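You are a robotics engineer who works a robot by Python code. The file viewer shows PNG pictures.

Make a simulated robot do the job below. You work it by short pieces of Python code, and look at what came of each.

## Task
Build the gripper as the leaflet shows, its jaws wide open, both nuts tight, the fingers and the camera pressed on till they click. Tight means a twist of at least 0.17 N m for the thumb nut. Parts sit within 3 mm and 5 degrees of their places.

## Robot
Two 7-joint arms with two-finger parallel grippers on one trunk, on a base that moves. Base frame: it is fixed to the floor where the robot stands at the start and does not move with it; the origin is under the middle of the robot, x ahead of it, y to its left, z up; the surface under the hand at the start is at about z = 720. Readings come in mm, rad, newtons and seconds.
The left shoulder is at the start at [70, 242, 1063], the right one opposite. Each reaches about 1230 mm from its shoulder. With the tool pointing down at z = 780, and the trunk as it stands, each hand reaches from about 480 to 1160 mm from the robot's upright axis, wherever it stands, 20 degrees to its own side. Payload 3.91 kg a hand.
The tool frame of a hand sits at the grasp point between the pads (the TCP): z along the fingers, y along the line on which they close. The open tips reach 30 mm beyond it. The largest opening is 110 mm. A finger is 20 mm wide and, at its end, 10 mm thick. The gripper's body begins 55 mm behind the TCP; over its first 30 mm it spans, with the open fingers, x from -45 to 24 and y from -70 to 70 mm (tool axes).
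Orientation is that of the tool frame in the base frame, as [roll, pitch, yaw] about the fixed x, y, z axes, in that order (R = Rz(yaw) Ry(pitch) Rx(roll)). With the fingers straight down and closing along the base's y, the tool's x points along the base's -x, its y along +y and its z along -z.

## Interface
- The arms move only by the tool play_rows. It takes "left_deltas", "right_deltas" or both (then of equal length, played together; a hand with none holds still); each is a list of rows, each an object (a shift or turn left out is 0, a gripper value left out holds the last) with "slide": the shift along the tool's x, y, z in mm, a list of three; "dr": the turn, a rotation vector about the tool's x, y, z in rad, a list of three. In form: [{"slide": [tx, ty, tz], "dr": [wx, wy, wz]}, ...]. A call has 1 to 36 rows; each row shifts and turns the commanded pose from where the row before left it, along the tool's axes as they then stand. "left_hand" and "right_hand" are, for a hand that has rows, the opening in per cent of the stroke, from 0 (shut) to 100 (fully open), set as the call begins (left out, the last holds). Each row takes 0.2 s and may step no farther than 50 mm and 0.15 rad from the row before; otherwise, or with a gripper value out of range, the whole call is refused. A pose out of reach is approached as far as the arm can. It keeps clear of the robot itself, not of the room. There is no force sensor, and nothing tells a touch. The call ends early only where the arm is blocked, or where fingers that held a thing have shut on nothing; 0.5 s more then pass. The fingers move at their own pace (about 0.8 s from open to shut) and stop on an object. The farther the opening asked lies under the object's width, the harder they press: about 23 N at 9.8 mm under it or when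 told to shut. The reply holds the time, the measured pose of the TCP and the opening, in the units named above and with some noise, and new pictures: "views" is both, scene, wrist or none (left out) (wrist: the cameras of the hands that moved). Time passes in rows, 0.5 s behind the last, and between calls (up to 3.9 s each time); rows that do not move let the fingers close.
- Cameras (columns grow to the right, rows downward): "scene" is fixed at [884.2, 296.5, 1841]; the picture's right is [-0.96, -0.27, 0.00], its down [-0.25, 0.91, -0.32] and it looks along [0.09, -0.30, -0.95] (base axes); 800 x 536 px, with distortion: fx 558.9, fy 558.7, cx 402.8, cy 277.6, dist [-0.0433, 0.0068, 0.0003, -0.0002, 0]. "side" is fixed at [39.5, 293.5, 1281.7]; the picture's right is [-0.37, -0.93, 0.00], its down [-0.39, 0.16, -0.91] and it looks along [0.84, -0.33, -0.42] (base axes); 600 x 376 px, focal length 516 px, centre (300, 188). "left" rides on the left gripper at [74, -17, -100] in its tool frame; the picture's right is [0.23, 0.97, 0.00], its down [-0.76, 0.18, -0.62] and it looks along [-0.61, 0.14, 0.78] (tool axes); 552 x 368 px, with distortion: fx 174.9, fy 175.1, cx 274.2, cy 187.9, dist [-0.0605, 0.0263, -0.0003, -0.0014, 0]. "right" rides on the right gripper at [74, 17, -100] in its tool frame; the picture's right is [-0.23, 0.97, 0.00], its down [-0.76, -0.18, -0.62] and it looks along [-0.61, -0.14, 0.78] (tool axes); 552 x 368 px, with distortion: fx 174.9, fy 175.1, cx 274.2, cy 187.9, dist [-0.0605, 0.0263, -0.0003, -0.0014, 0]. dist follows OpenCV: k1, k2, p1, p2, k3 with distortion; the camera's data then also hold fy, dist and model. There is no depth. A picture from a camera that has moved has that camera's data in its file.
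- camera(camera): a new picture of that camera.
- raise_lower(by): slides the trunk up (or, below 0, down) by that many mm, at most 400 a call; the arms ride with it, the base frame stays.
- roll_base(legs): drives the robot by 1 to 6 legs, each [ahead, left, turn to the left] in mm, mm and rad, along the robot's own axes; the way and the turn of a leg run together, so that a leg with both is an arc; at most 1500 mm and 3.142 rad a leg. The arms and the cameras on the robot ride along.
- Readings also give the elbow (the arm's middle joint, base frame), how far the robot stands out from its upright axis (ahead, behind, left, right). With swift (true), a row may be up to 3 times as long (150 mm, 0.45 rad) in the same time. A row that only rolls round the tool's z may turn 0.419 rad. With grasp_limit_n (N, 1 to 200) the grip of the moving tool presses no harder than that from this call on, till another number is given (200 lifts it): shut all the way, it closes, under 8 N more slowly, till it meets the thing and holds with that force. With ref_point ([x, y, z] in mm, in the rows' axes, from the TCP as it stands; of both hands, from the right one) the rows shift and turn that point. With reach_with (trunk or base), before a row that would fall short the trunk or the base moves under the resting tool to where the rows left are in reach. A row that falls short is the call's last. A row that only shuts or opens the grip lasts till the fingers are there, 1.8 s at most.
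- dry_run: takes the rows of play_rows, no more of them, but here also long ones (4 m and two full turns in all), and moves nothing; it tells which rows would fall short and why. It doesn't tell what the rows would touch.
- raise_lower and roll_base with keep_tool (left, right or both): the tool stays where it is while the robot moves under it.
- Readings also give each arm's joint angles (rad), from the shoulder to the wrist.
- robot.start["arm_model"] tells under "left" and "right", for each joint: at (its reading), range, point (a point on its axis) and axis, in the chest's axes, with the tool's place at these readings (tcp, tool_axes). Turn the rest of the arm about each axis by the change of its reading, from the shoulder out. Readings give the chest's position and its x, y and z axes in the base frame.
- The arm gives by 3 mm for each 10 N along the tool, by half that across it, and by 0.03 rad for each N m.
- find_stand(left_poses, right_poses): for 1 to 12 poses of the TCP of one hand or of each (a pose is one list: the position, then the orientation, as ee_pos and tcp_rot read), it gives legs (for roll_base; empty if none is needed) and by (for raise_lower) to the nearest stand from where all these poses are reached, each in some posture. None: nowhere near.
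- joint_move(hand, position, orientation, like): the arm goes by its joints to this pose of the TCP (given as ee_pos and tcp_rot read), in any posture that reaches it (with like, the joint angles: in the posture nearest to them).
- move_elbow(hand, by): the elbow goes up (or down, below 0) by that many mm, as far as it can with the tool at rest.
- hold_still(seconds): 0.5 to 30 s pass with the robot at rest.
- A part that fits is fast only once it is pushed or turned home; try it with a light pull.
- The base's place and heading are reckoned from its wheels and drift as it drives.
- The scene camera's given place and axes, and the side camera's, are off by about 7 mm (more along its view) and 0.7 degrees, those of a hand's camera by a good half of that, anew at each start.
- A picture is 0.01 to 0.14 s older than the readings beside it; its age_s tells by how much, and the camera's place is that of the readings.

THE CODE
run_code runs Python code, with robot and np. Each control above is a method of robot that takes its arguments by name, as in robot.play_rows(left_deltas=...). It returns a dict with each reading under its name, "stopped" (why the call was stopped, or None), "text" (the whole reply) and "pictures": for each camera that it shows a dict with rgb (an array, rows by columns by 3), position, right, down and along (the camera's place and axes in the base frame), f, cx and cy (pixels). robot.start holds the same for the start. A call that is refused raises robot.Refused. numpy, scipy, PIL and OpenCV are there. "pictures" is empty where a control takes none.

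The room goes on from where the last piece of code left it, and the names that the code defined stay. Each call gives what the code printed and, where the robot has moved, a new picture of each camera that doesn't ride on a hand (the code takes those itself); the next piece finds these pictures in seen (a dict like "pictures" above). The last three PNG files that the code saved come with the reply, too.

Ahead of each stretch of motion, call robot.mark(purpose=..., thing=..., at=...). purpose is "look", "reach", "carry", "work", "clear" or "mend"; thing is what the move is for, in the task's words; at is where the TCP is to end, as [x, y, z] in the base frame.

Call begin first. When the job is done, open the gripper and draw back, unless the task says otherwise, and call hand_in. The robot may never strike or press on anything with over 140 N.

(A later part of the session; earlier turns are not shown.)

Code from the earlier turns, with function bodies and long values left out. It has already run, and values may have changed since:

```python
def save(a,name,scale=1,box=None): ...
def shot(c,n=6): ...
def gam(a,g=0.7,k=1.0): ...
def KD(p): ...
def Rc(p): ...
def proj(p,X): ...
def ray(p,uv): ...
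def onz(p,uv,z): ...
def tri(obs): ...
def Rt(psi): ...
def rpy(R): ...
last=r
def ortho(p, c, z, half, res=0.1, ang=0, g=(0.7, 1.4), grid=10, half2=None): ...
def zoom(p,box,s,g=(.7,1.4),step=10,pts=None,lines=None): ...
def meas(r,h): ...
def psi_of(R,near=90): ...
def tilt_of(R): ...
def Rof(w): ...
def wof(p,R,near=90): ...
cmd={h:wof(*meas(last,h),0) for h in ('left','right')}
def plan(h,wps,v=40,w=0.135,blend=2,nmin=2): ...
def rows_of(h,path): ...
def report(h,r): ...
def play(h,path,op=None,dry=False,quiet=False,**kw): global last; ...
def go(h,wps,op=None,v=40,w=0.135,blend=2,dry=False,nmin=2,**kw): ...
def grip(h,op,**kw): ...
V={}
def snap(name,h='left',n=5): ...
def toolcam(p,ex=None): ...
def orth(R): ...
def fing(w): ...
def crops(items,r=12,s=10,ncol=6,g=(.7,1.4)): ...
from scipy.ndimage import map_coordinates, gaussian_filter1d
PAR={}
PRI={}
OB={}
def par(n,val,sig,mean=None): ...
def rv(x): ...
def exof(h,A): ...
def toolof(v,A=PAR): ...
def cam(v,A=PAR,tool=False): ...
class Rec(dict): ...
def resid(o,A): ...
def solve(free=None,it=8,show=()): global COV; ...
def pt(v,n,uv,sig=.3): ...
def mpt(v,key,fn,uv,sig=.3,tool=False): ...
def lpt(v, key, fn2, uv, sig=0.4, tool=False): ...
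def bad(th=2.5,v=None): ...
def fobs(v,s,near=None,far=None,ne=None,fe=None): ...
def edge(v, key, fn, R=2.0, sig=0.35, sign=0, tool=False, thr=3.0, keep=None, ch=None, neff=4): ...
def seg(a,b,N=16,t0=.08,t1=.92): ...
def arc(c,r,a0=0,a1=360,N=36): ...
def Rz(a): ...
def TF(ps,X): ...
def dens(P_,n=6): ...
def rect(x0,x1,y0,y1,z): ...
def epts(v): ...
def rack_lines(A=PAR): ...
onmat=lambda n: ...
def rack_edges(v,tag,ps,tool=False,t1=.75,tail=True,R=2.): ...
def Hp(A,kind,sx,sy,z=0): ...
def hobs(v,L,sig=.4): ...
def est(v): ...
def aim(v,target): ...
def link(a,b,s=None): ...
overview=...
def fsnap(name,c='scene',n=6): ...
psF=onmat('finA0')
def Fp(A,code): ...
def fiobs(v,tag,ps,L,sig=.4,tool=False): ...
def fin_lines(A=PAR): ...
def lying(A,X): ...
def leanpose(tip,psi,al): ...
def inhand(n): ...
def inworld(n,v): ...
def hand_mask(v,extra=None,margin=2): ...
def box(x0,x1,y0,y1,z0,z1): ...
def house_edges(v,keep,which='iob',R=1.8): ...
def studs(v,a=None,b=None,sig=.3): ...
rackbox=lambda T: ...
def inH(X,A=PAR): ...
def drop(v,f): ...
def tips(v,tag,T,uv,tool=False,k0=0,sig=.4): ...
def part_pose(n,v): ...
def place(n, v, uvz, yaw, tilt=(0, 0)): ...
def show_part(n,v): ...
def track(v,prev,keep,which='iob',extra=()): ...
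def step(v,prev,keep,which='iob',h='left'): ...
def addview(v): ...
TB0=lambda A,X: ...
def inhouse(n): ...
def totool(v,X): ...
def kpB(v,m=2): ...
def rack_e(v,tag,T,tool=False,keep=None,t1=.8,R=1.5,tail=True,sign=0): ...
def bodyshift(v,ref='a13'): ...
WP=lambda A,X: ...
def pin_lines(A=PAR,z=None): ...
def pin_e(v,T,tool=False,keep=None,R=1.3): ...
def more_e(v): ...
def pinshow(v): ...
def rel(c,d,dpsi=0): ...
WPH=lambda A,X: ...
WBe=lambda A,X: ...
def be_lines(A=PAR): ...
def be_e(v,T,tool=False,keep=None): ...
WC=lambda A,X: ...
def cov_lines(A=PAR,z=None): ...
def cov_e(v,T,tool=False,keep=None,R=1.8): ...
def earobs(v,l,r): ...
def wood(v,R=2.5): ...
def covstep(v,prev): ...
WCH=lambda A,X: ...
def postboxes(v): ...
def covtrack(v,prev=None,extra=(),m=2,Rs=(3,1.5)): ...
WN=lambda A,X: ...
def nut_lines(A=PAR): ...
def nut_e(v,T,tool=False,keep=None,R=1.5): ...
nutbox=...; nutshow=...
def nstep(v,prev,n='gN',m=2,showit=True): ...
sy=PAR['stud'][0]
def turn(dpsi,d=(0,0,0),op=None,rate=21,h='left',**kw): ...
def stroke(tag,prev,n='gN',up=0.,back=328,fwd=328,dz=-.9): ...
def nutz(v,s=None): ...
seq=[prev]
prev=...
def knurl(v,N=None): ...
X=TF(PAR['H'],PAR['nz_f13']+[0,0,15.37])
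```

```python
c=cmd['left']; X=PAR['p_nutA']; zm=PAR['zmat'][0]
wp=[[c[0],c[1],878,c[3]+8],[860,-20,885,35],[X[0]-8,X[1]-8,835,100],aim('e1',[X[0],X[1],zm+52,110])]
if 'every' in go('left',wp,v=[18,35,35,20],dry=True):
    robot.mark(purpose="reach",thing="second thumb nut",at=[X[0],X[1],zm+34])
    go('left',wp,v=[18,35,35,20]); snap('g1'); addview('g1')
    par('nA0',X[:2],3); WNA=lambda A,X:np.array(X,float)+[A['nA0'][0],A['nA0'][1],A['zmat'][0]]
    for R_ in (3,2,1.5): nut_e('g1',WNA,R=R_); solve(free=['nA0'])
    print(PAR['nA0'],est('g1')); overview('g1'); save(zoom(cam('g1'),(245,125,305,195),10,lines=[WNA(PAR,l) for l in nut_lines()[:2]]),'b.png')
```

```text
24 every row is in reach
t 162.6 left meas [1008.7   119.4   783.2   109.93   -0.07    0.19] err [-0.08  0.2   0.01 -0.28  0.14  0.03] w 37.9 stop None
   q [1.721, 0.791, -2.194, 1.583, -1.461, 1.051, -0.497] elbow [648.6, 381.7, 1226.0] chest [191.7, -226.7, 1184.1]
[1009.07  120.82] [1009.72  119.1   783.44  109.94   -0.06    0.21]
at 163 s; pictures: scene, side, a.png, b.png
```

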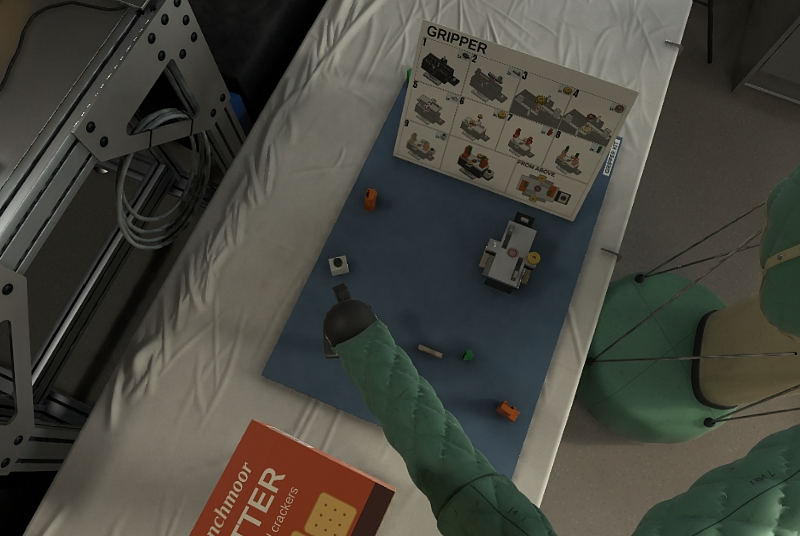

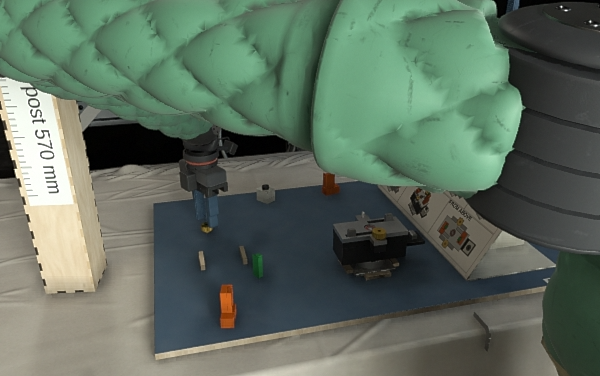

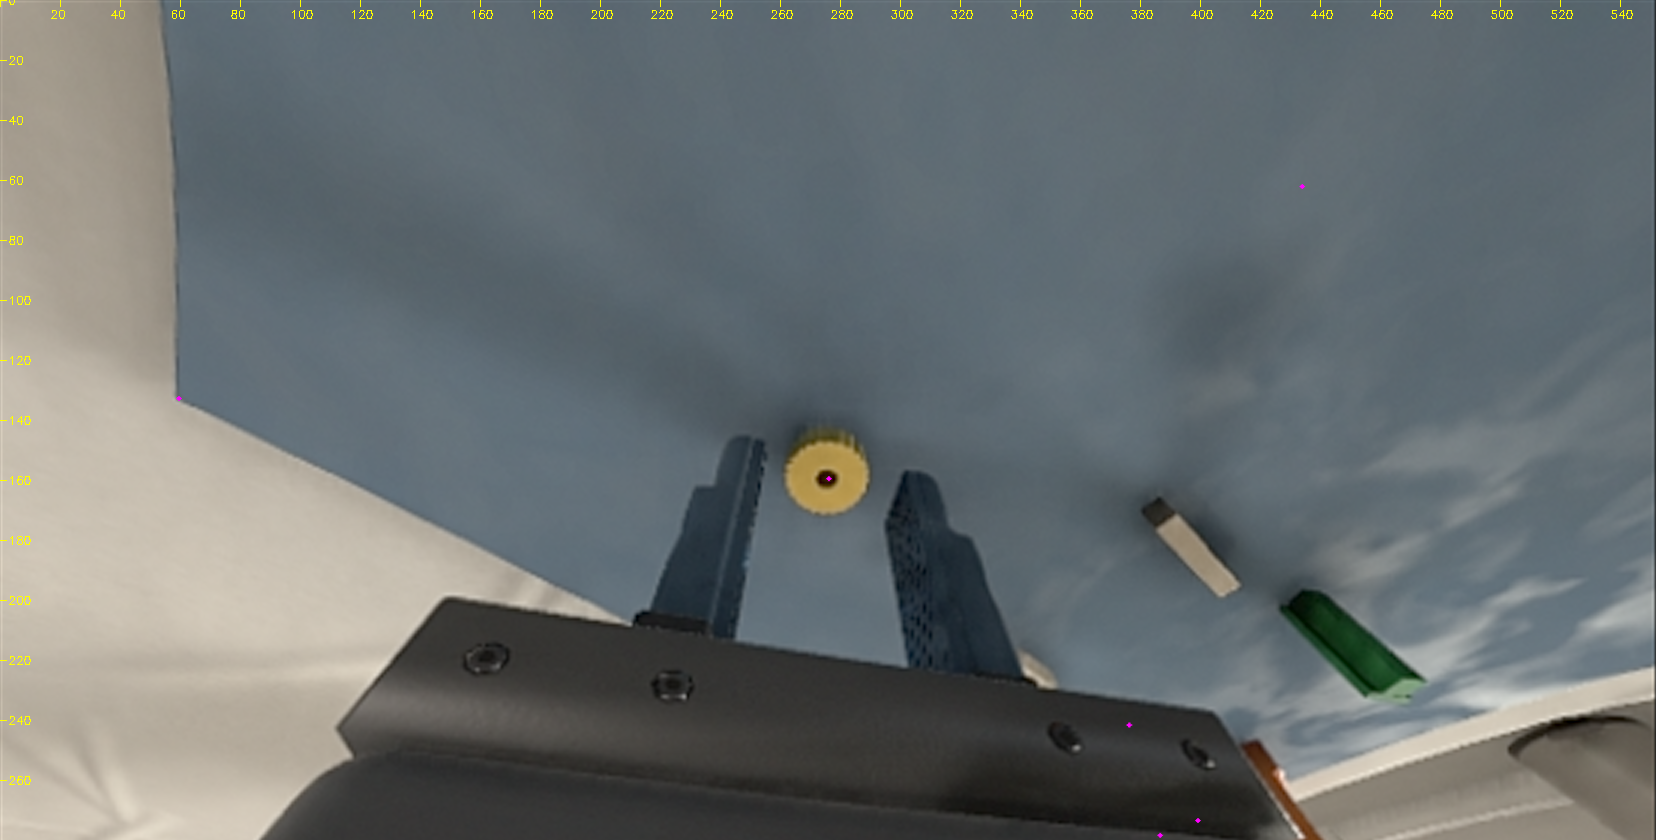

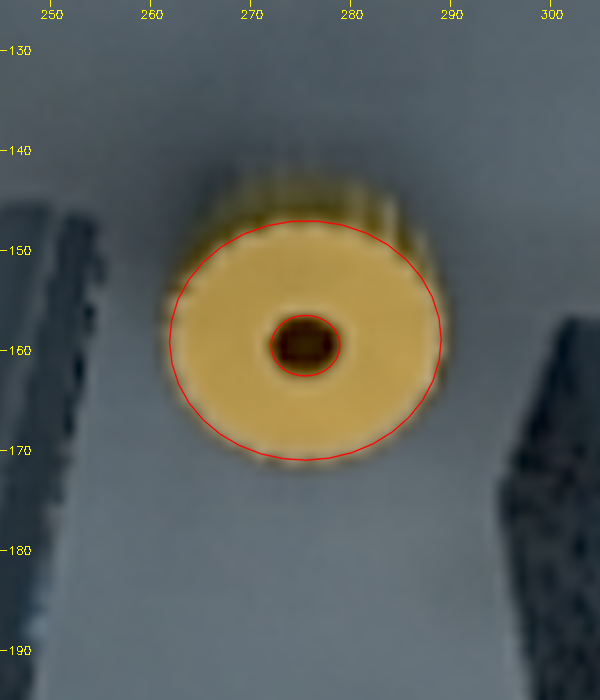

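```python
PAR['covH'][:2]=[-.3,.5]; PRI['covH'][0][:2]=[-.3,.5]; NX=[0,0]
for v in [v for v in V if v.startswith('f') and v not in('f1','f2')]+['e8']: solve(free=['v_'+v],it=2)
go('left',[aim('g1',[*PAR['nA0'],zm+34,110])],v=8)
grip('left',0); snap('g2'); addview('g2'); link('g1','g2')
par('gM',[0,0,-34,0,0,0],np.array([3,.15,2,.01,.4,.4])); TM=inhand('gM')
OB[('c','gMmat')]={'raw':lambda A:(inworld('gM','g2')(A,[[-6,0,0],[6,0,0]])[:,2]-A['zmat'][0])/.2}
for _ in range(2): nut_e('g2',TM,True,hand_mask('g2',margin=1)); solve(free=['gM','v_g2'])
print(PAR['gM']); c=cmd['left']; T=TF(PAR['H'],[0,sy,0])
wp=[[c[0]-5,c[1]-5,810,116],[T[0]+25,T[1]+30,882,245],[T[0],T[1],880,258],aim('f12a',[T[0],T[1],T[2]+34+24,260])]
if 20<last['left_gripper_width']<26 and 'every' in go('left',wp,v=[22,30,22,10],dry=True):
    robot.mark(purpose="carry",thing="second thumb nut",at=(T+[0,0,46]).tolist())
    go('left',wp,v=[22,30,22,10]); snap('g3'); addview('g3')
    _pb=postboxes
    NUTS=[-1]
    def postboxes(v): return _pb(v)+[totool(v,TF(PAR['H'],np.vstack([arc([0,s*sy,13],13),arc([0,s*sy,24],13)]))) for s in NUTS]
    covtrack('g3',None,nutbox,Rs=(3,2,1.5))
    for _ in range(2): nut_e('g3',TM,True,hand_mask('g3',margin=1)); solve(free=['gM','v_g2'])
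    print(PAR['gM']); show_part('gM','g3'); save(nutshow('g3','gM',(160,40,330,220),7),'b.png')
```

```text
t 163.9 left meas [1007.4   120.3   765.3   109.93   -0.07    0.19] err [-0.73 -0.61  0.31 -0.34  0.08  0.24] w 37.9 stop None
   q [1.696, 0.785, -2.194, 1.571, -1.473, 1.031, -0.496] elbow [654.1, 381.0, 1211.9] chest [191.8, -226.7, 1184.1]
t 164.7 left meas [1007.8   121.2   765.5   109.87    0.07   -0.19] err [-0.33  0.29  0.51 -0.4   0.22 -0.15] w 23.9 stop None
   q [1.7, 0.787, -2.197, 1.576, -1.482, 1.028, -0.49] elbow [648.6, 379.6, 1212.0] chest [191.6, -226.7, 1184.1]
[ -0.19  -0.04 -34.13  -0.     0.08   0.08]
25 every row is in reach
t 170.8 left meas [ 812.4  -145.    859.7   259.7    -0.05    0.04] err [ 0.26  1.02 -1.49 -0.27  0.03  0.09] w 23.9 stop None
   q [1.791, 0.599, -2.11, 2.082, -1.621, 1.119, 2.836] elbow [706.9, 296.4, 1275.4] chest [192.4, -227.9, 1190.6]
[ -0.19  -0.04 -34.21   0.     0.05   0.19]
gM g3 uvz [-0.48 40.22 24.39] yaw -3.21 z axis (deg) [0.13 0.01]
at 171 s; pictures: scene, side, b.png
```

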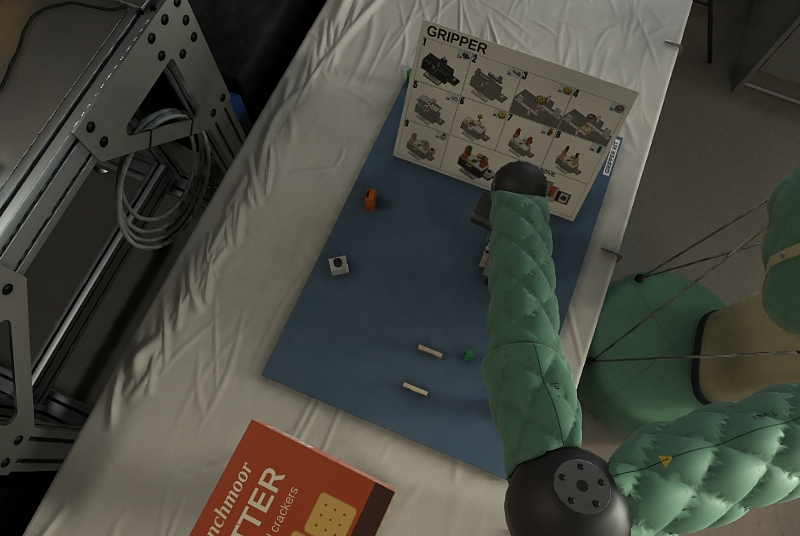

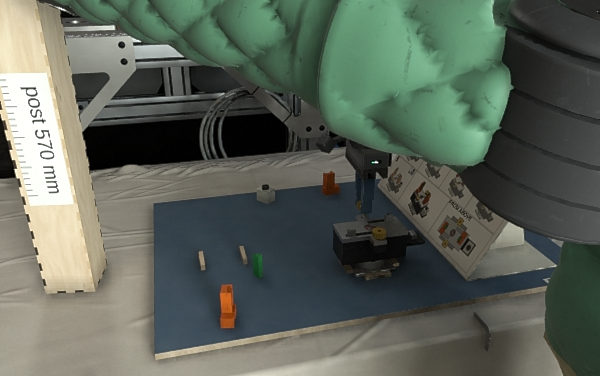

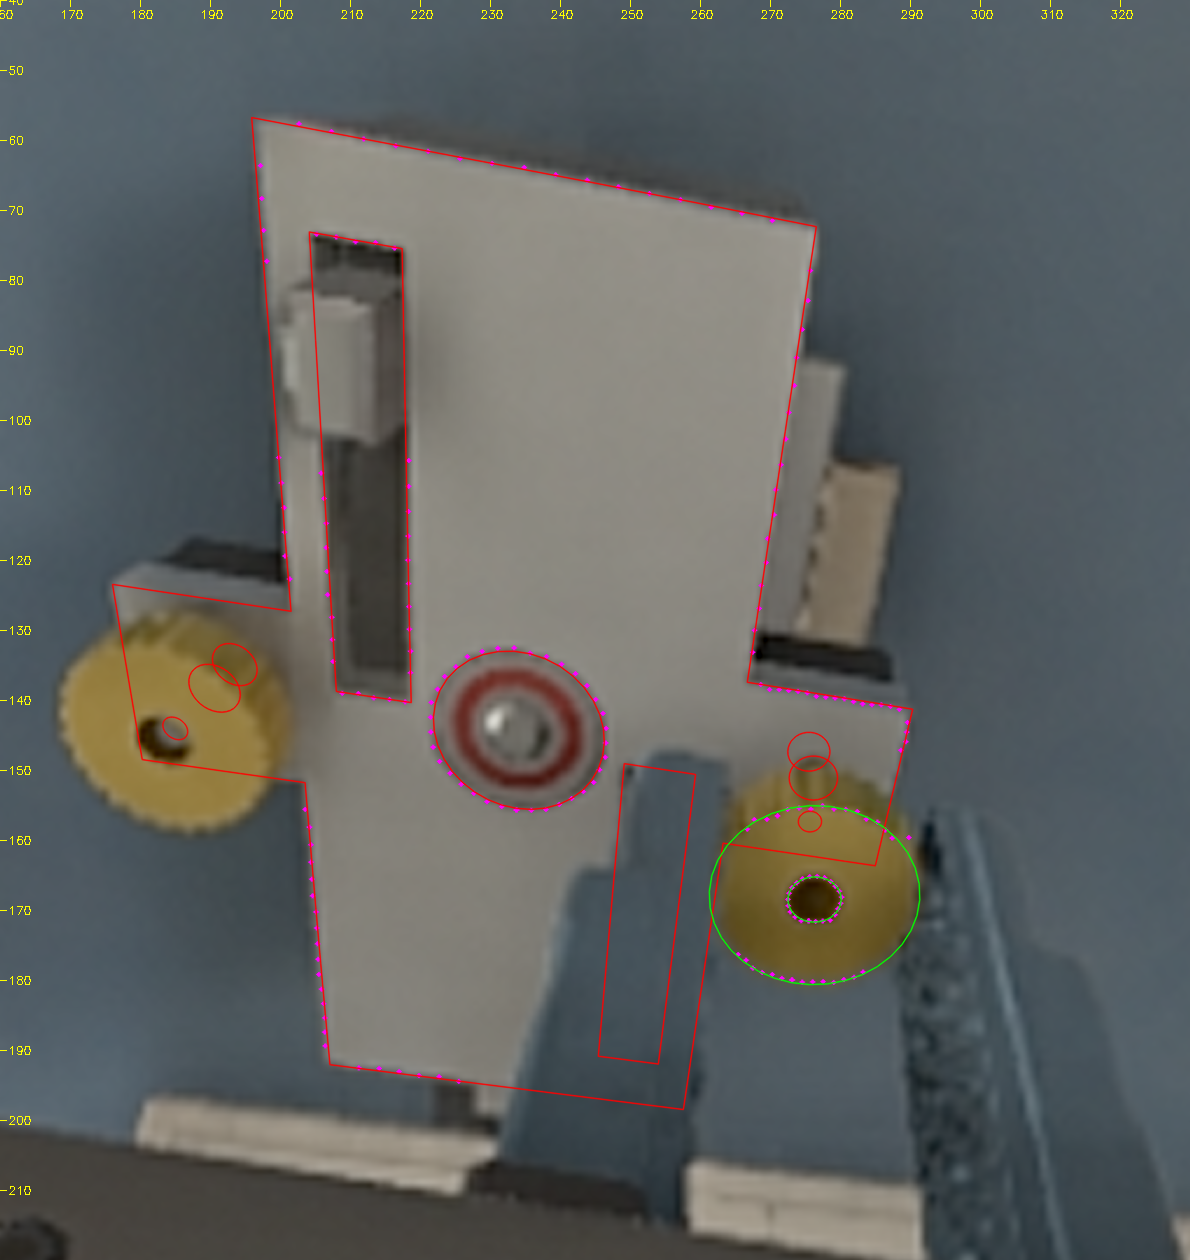

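```python
go('left',[place('gM','g3',[-.2,40.05,22.5],-3.2),place('gM','g3',[-.2,40.05,15],-3.2)],v=[2,2.5])
nstep('g4','g3','gM',showit=False)
if inH(part_pose('gM','g4')[0])[2]<16.6:
    z=inH(part_pose('gM','g4')[0])[2]
    go('left',[rel(cmd['left'],[0,0,9.2-z])],v=2.5,blend=1); nstep('g5','g4','gM',showit=False); nutz('g5')
    save(nutshow('g5','gM',(160,40,330,220),6),'b.png')
```

```text
t 172.2 left meas [ 811.4  -145.3   851.6   259.7    -0.05    0.04] err [-0.55  0.9  -0.2  -0.28  0.17  0.08] w 23.9 stop None
   q [1.778, 0.595, -2.114, 2.079, -1.635, 1.114, 2.84] elbow [706.7, 295.4, 1269.4] chest [192.6, -227.8, 1190.6]
seen [ 0.24 -0.14 -8.54] asked [ 0.2  -0.17 -9.39] est-cmd [-0.21 -0.62  1.02 -0.1   0.18  0.13]
gM g4 uvz [-0.24 40.07 15.85] yaw -3.22 z axis (deg) [0.14 0.02]
t 173.2 left meas [ 812.   -146.6   848.3   259.7     0.08    0.14] err [ 0.05 -0.4   3.15 -0.28  0.3   0.17] w 24.0 stop None
   q [1.772, 0.593, -2.114, 2.073, -1.639, 1.112, 2.84] elbow [704.8, 294.3, 1265.7] chest [191.7, -229.0, 1191.2]
seen [ 0.4  -0.09 -3.33] asked [ 0.    0.   -6.65] est-cmd [-0.35 -1.    4.34 -0.15  0.25  0.13]
gM g5 uvz [ 0.12 39.97 12.52] yaw -3.26 z axis (deg) [0.2  0.03]
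g5 nut [ 0.03 39.87 12.76] w 24.0
at 173 s; pictures: scene, side, b.png
```

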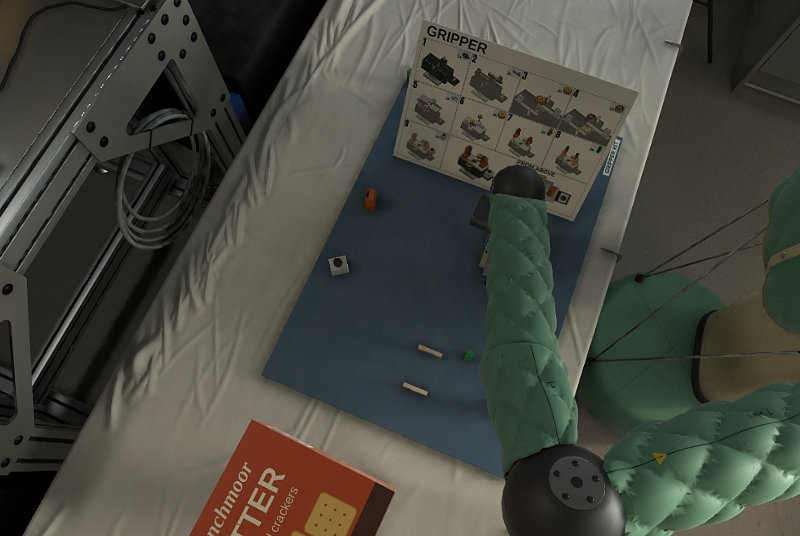

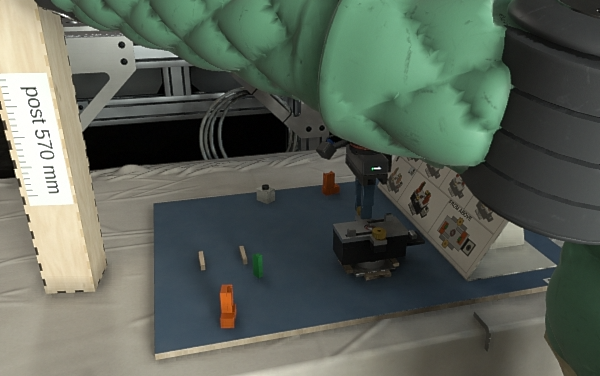

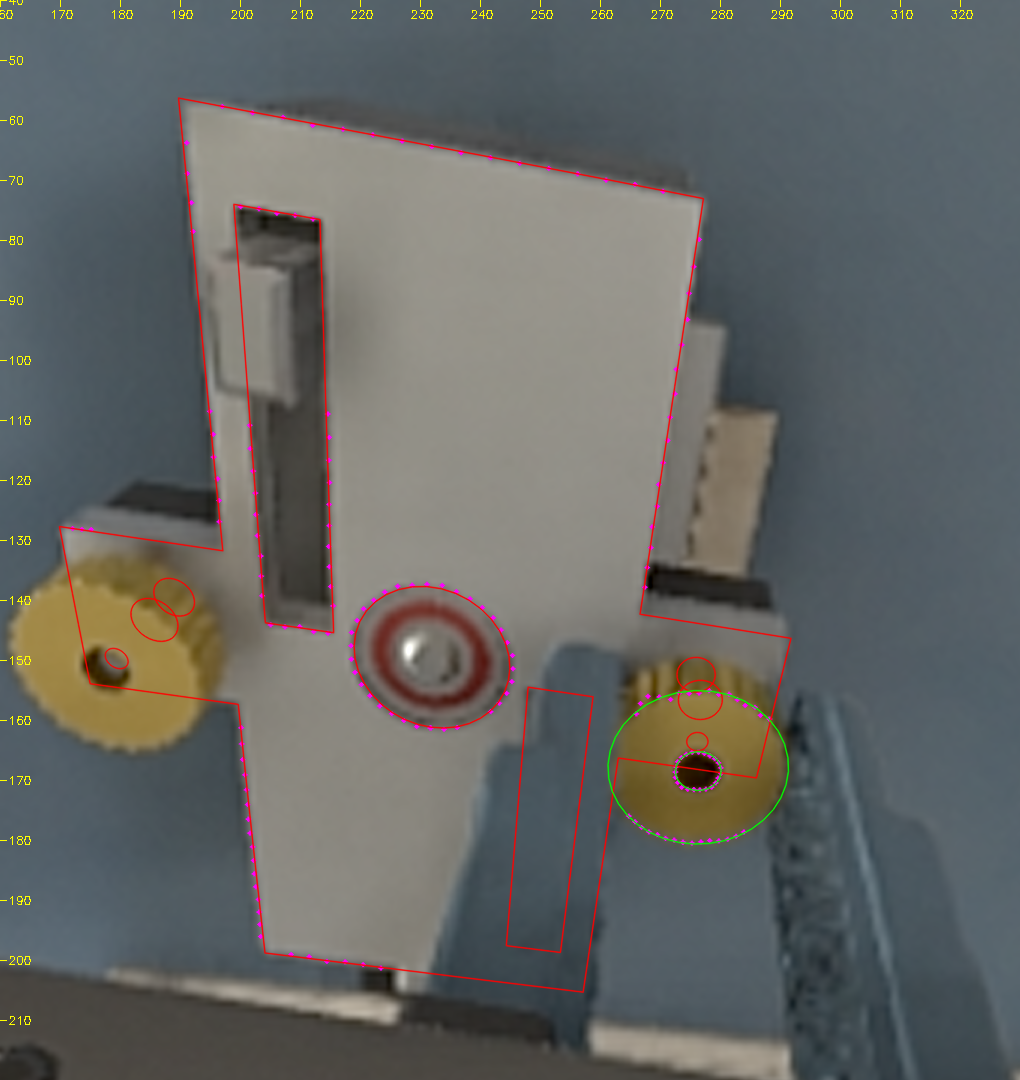

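```python
robot.mark(purpose="work",thing="second thumb nut (screw it down)",at=TF(PAR['H'],[0,sy,42.5]).tolist())
turn(-330,(0,0,1.0)); nstep('g6','g5','gM',showit=False); nutz('g6')
prev='g6'
if PAR['nz_g6'][2]<PAR['nz_g5'][2]-.4 and not last['stopped']:
    for i,up in zip((7,8,9),(1.8,.2,.2)):
        stroke('g%d'%i,prev,'gM',up=up,back=330,fwd=330); v='g%db'%i
        ok=PAR['nz_'+v][2]<PAR['nz_'+prev][2]-.5 and not last['stopped']; prev=v
        if not ok: break
print(prev); overview(prev)
```

```text
t 177.1 left meas [ 811.6  -146.4   846.7   -70.22   -0.15   -0.09] err [-0.35 -0.2   0.55 -0.2   0.07 -0.05] w 23.9 stop None
   q [1.85, 0.552, -2.208, 2.075, -1.602, 1.028, -2.913] elbow [710.1, 277.5, 1300.8] chest [192.9, -227.7, 1189.9]
seen [-0.3  -0.22 -1.59] asked [0. 0. 1.] est-cmd [-0.53 -0.68  1.74 -0.04  0.13  0.01]
gM g6 uvz [-0.08 39.75 10.93] yaw 26.85 z axis (deg) [ 0.11 -0.01]
g6 nut [ 0.09 39.84 11.55] w 23.9
seen [0.  0.2 0.8] asked [0.  0.  1.8] est-cmd [-0.33 -0.71  0.75  0.05  0.22  0.05]
gM g7a uvz [-0.17 40.01 11.73] yaw -3.07 z axis (deg) [ 0.19 -0.05]
t 185.9 left meas [ 811.3  -146.3   845.9   -70.39   -0.39    0.08] err [-0.65 -0.1  -1.15 -0.37 -0.18  0.12] w 23.6 stop None
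   q [1.843, 0.557, -2.204, 2.077, -1.606, 1.026, -2.918] elbow [710.1, 278.8, 1297.2] chest [192.1, -229.4, 1190.6]
seen [-0.25 -0.21 -1.1 ] asked [ 0.   0.  -0.9] est-cmd [-0.51 -0.44  0.55 -0.17 -0.16  0.12]
gM g7b uvz [-0.15 39.7  10.63] yaw 26.72 z axis (deg) [-0.19  0.07]
g7a nut [ 0.03 39.89 11.83] w 23.8
g7b nut [ 0.04 39.86 10.47] w 23.6
seen [-0.35  0.28 -0.64] asked [0.  0.  0.2] est-cmd [-0.19 -0.12 -0.29 -0.05  0.13  0.22]
gM g8a uvz [-0.71 39.99 10.  ] yaw -3.16 z axis (deg) [0.08 0.11]
t 195.1 left meas [ 812.6  -145.7   844.2   -70.34   -0.19    0.03] err [ 0.65  0.5  -2.15 -0.31  0.02  0.07] w 23.6 stop None
   q [1.84, 0.555, -2.204, 2.075, -1.607, 1.03, -2.915] elbow [712.4, 279.9, 1297.0] chest [192.9, -228.7, 1190.6]
seen [-0.16 -0.56 -0.75] asked [ 0.   0.  -0.9] est-cmd [-0.72  0.11 -0.13 -0.15  0.04  0.09]
gM g8b uvz [-0.78 39.42  9.25] yaw 26.74 z axis (deg) [0.01 0.07]
g8a nut [ 0.04 39.85 10.76] w 23.6
g8b nut [ 0.06 39.83  9.54] w 23.6
seen [1.2  0.56 0.2 ] asked [0.  0.  0.2] est-cmd [-0.32 -1.15 -0.13  0.22  0.3   0.24]
gM g9a uvz [ 0.24 39.96  9.45] yaw -2.90 z axis (deg) [0.24 0.14]
t 204.3 left meas [ 811.6  -146.1   844.1   -70.39   -0.2    -0.11] err [-0.35  0.1  -1.55 -0.37  0.01 -0.07] w 23.8 stop None
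   q [1.848, 0.548, -2.217, 2.075, -1.606, 1.018, -2.911] elbow [714.1, 273.9, 1297.4] chest [192.4, -229.2, 1192.1]
seen [-0.18 -0.23 -1.05] asked [ 0.   0.  -0.9] est-cmd [-0.53 -0.94 -0.28 -0.12  0.03 -0.12]
gM g9b uvz [ 0.23 39.86  8.4 ] yaw 26.76 z axis (deg) [ 0.02 -0.14]
g9a nut [ 0.04 39.9   9.81] w 23.8
g9b nut [ 0.07 39.85  8.77] w 23.8
g9b
at 204 s; pictures: scene, side, a.png
```

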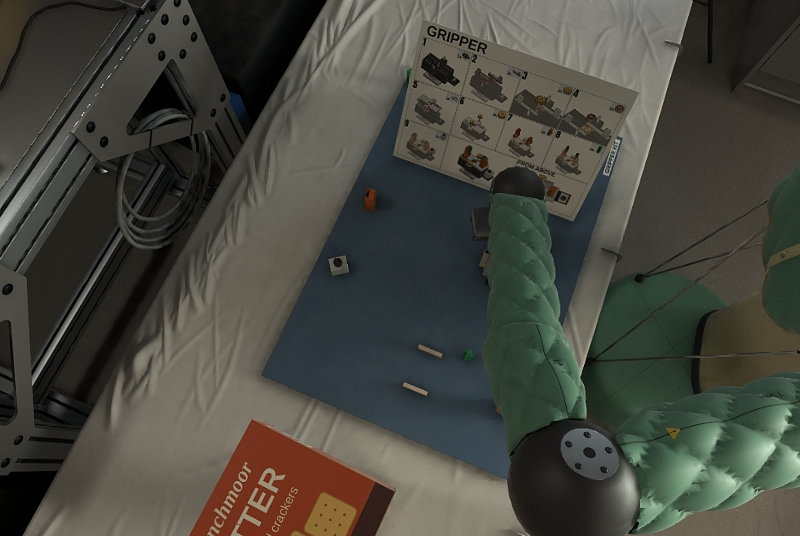

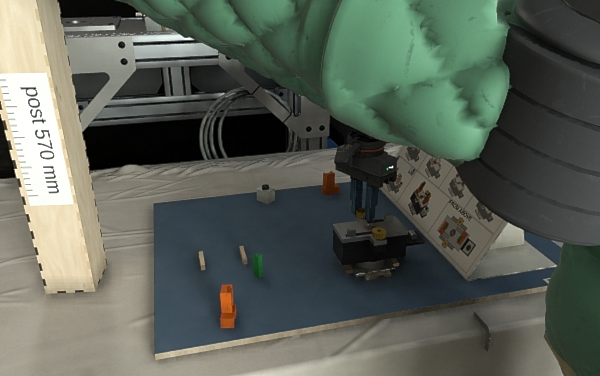

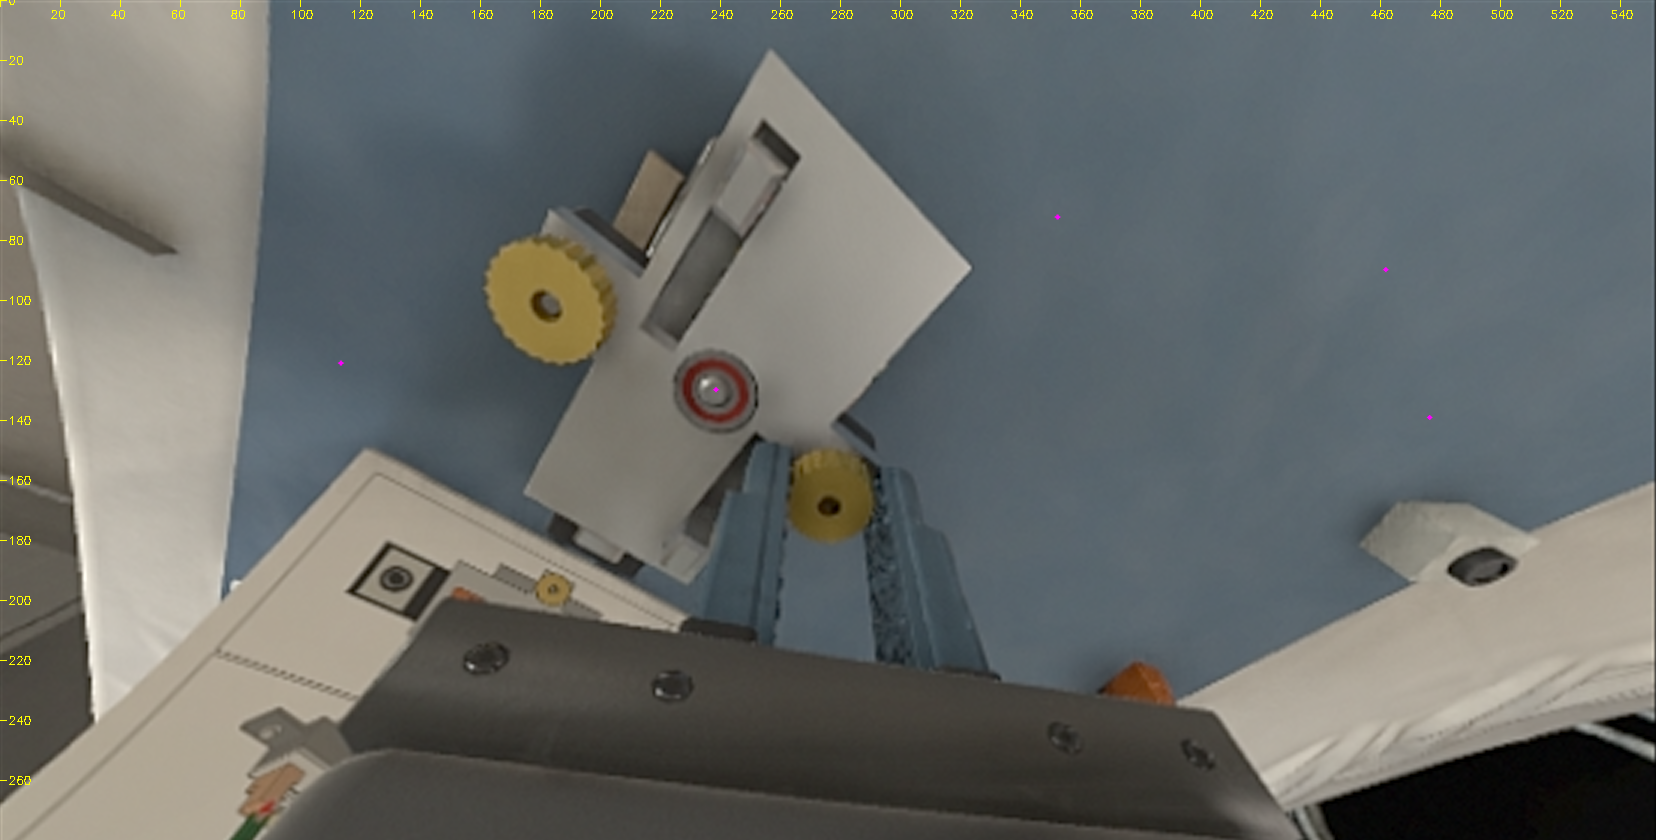

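```python
grip('left',33,quiet=True); turn(290,(0,0,.5),quiet=True); grip('left',0); nstep('g10a','g9b','gM',showit=False); nutz('g10a'); print(knurl('g10a',24))
prev='g10a'; seq=[prev]
for i,a in enumerate((-120,-55,-25,-25)):
    turn(a,(0,0,a/400),rate=21 if i==0 else 14); v='g10'+'bcde'[i]; nstep(v,prev,'gM',showit=False); nutz(v); print(knurl(v,24)); prev=v; seq.append(v)
    lag=[(est(u)-V[u]['cmd'])[3] for u in seq[-2:]]
    if (i>=2 and min(lag)>.15) or last['stopped']: break
save(np.hstack([zoom(cam(v),(250,140,305,195),6) for v in seq]),'a.png')
```

```text
t 209.0 left meas [ 812.8  -145.5   841.9   219.88   -0.1     0.07] err [ 0.85  0.7  -4.25 -0.1   0.12  0.1 ] w 23.9 stop None
   q [1.777, 0.585, -2.135, 2.07, -1.642, 1.091, 2.149] elbow [710.4, 288.9, 1269.4] chest [192.5, -228.2, 1193.1]
seen [-0.26  0.73 -1.12] asked [0.  0.  0.5] est-cmd [ 0.23 -0.78 -1.89 -0.    0.13  0.1 ]
gM g10a uvz [-0.09 40.67  7.29] yaw -43.11 z axis (deg) [ 0.01 -0.12]
g10a nut [ 0.1  40.06  9.14] w 23.9
(24, np.float64(7.2), np.float64(-4.4))
t 210.9 left meas [ 812.7  -147.    841.6    99.84   -0.25    0.11] err [ 0.75 -0.8  -4.25 -0.13 -0.04  0.15] w 23.9 stop None
   q [1.808, 0.567, -2.175, 2.072, -1.628, 1.054, 0.056] elbow [712.1, 282.9, 1283.9] chest [194.4, -229.0, 1192.8]
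seen [ 0.63 -0.74 -1.2 ] asked [ 0.   0.  -0.3] est-cmd [-0.59 -1.32 -2.8  -0.13 -0.05  0.09]
gM g10b uvz [ 0.99 39.94  6.08] yaw -163.24 z axis (deg) [-0.47  0.02]
g10b nut [ 0.05 39.81  7.29] w 23.9
(24, np.float64(7.1), np.float64(-4.95))
t 212.4 left meas [ 813.2  -146.    842.4    44.49    0.03    0.27] err [ 1.25  0.2  -3.31 -0.48  0.24  0.31] w 23.9 stop None
   q [1.833, 0.555, -2.197, 2.07, -1.607, 1.037, -0.915] elbow [713.2, 278.2, 1293.0] chest [192.8, -229.5, 1190.5]
seen [-0.67  0.53  1.22] asked [ 0.    0.   -0.14] est-cmd [ 0.02 -0.72 -1.45 -0.43  0.22  0.33]
gM g10c uvz [ 0.18 40.14  7.3 ] yaw 141.46 z axis (deg) [-0.14  0.45]
g10c nut [ 0.07 40.07  7.87] w 23.9
(24, np.float64(11.4), np.float64(4.87))
t 213.5 left meas [ 813.5  -146.    842.6    20.2    -0.14   -0.05] err [ 1.55  0.2  -3.05  0.23  0.08 -0.01] w 24.1 stop None
   q [1.831, 0.553, -2.201, 2.07, -1.616, 1.031, -1.335] elbow [715.9, 277.5, 1293.4] chest [192.5, -228.6, 1193.1]
seen [-0.17  0.3  -0.01] asked [ 0.    0.   -0.06] est-cmd [ 0.34 -0.59 -1.39  0.28  0.05  0.01]
gM g10d uvz [ 0.04 40.57  7.29] yaw 117.16 z axis (deg) [-0.2   0.15]
g10d nut [ 0.13 40.03  7.81] w 24.1
(24, np.float64(22.2), np.float64(-1.95))
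t 214.5 left meas [ 813.3  -146.3   842.5    -4.85   -0.35   -0.32] err [ 1.35 -0.1  -3.09  0.18 -0.13 -0.28] w 24.0 stop None
   q [1.836, 0.553, -2.206, 2.073, -1.62, 1.025, -1.766] elbow [712.5, 275.3, 1295.1] chest [193.4, -229.0, 1191.2]
seen [ 0.22 -0.21 -0.12] asked [ 0.    0.   -0.06] est-cmd [ 0.1  -0.79 -1.46  0.26 -0.14 -0.28]
gM g10e uvz [ 0.28 40.51  7.17] yaw 92.15 z axis (deg) [-0.26 -0.17]
g10e nut [ 0.18 39.96  8.06] w 24.0
(24, np.float64(17.3), np.float64(-7.36))
at 215 s; pictures: scene, side, a.png
```

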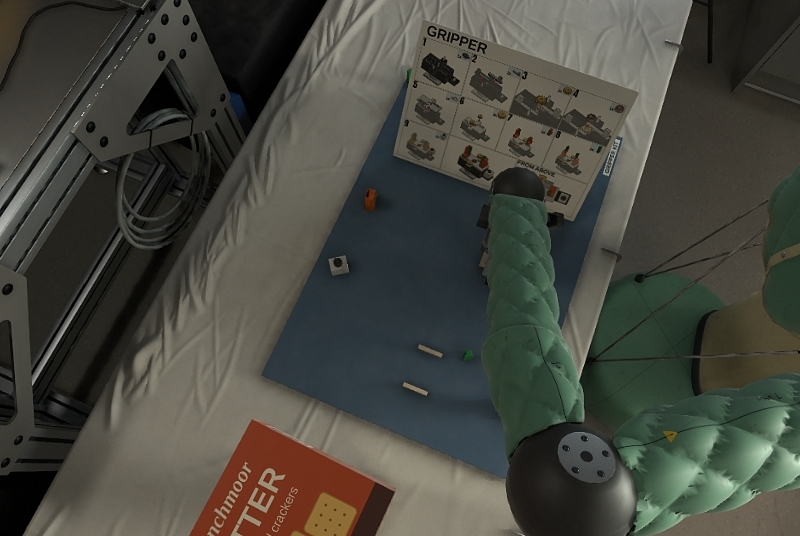

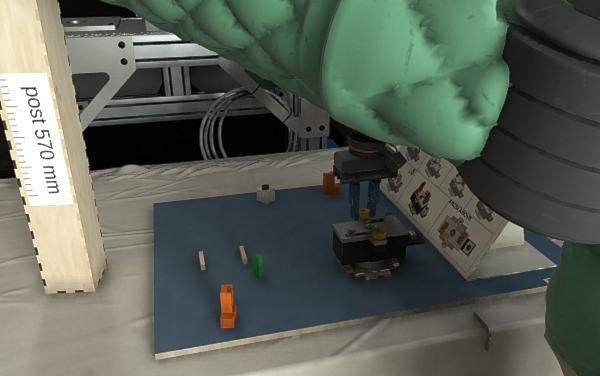

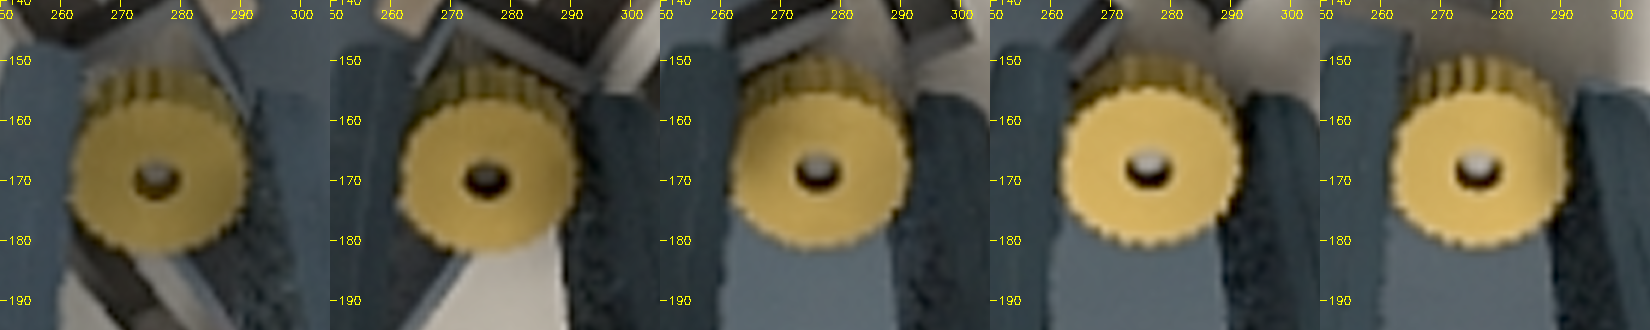

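```python
robot.mark(purpose="clear",thing="second thumb nut",at=(cmd['left'][:3]+[0,0,38]).tolist())
grip('left',35); nstep('g11','g10e','gM',showit=False); nutz('g11')
c=cmd['left']; r_=PAR['finA0']; zm=PAR['zmat'][0]; print(r_,PAR['fd'])
wp=[[c[0],c[1],882,c[3]+5],[r_[0]+8,r_[1]-25,868,r_[2]-3],aim('f1',[*TF(psF(PAR),[2,0,0])[:2],zm+56.4+30+7,r_[2]])]
if 'every' in go('left',wp,v=[19,35,20],dry=True):
    robot.mark(purpose="reach",thing="first finger",at=[r_[0],r_[1],zm+51])
    go('left',wp,v=[19,35,20]); snap('h1'); addview('h1')
    FLn=[TF(psF(PAR),l) for l in fin_lines()]
    overview('h1'); save(np.hstack([zoom(cam('h1'),(245,115,325,185),10,lines=FLn),zoom(cam('h1'),(245,115,325,185),10)]),'b.png')
    save(np.hstack([zoom(cam('a10'),(350,75,435,160),9,lines=FLn),zoom(cam('f1'),(115,135,200,220),9,lines=FLn)]),'c.png')
```

```text
t 215.4 left meas [ 812.1  -146.5   843.1    -5.25   -0.23   -0.21] err [ 0.15 -0.3  -2.49 -0.22 -0.01 -0.17] w 34.9 stop None
   q [1.836, 0.553, -2.204, 2.073, -1.616, 1.028, -1.773] elbow [712.5, 275.3, 1295.1] chest [193.6, -228.8, 1191.3]
seen [ 0.14 -0.17  0.44] asked [0. 0. 0.] est-cmd [-0.09 -0.91 -1.02 -0.05 -0.04 -0.15]
gM g11 uvz [ 0.38 40.25  7.6 ] yaw 91.84 z axis (deg) [-0.18 -0.03]
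g11 nut [ 0.19 39.96  7.94] w 34.9
[713.76 146.78  69.69] [10.78 27.16 18.8  -6.15 11.66 56.42]
16 every row is in reach
t 219.7 left meas [716.   149.9  822.8   69.3    0.13   0.17] err [ 1.82  1.9  -2.08 -0.19  0.24 -0.04] w 34.9 stop None
   q [1.689, 1.283, -2.11, 2.267, -1.831, 1.223, -0.915] elbow [432.3, 527.2, 1197.0] chest [191.9, -226.6, 1190.8]
at 220 s; pictures: scene, side, a.png, b.png, c.png
```

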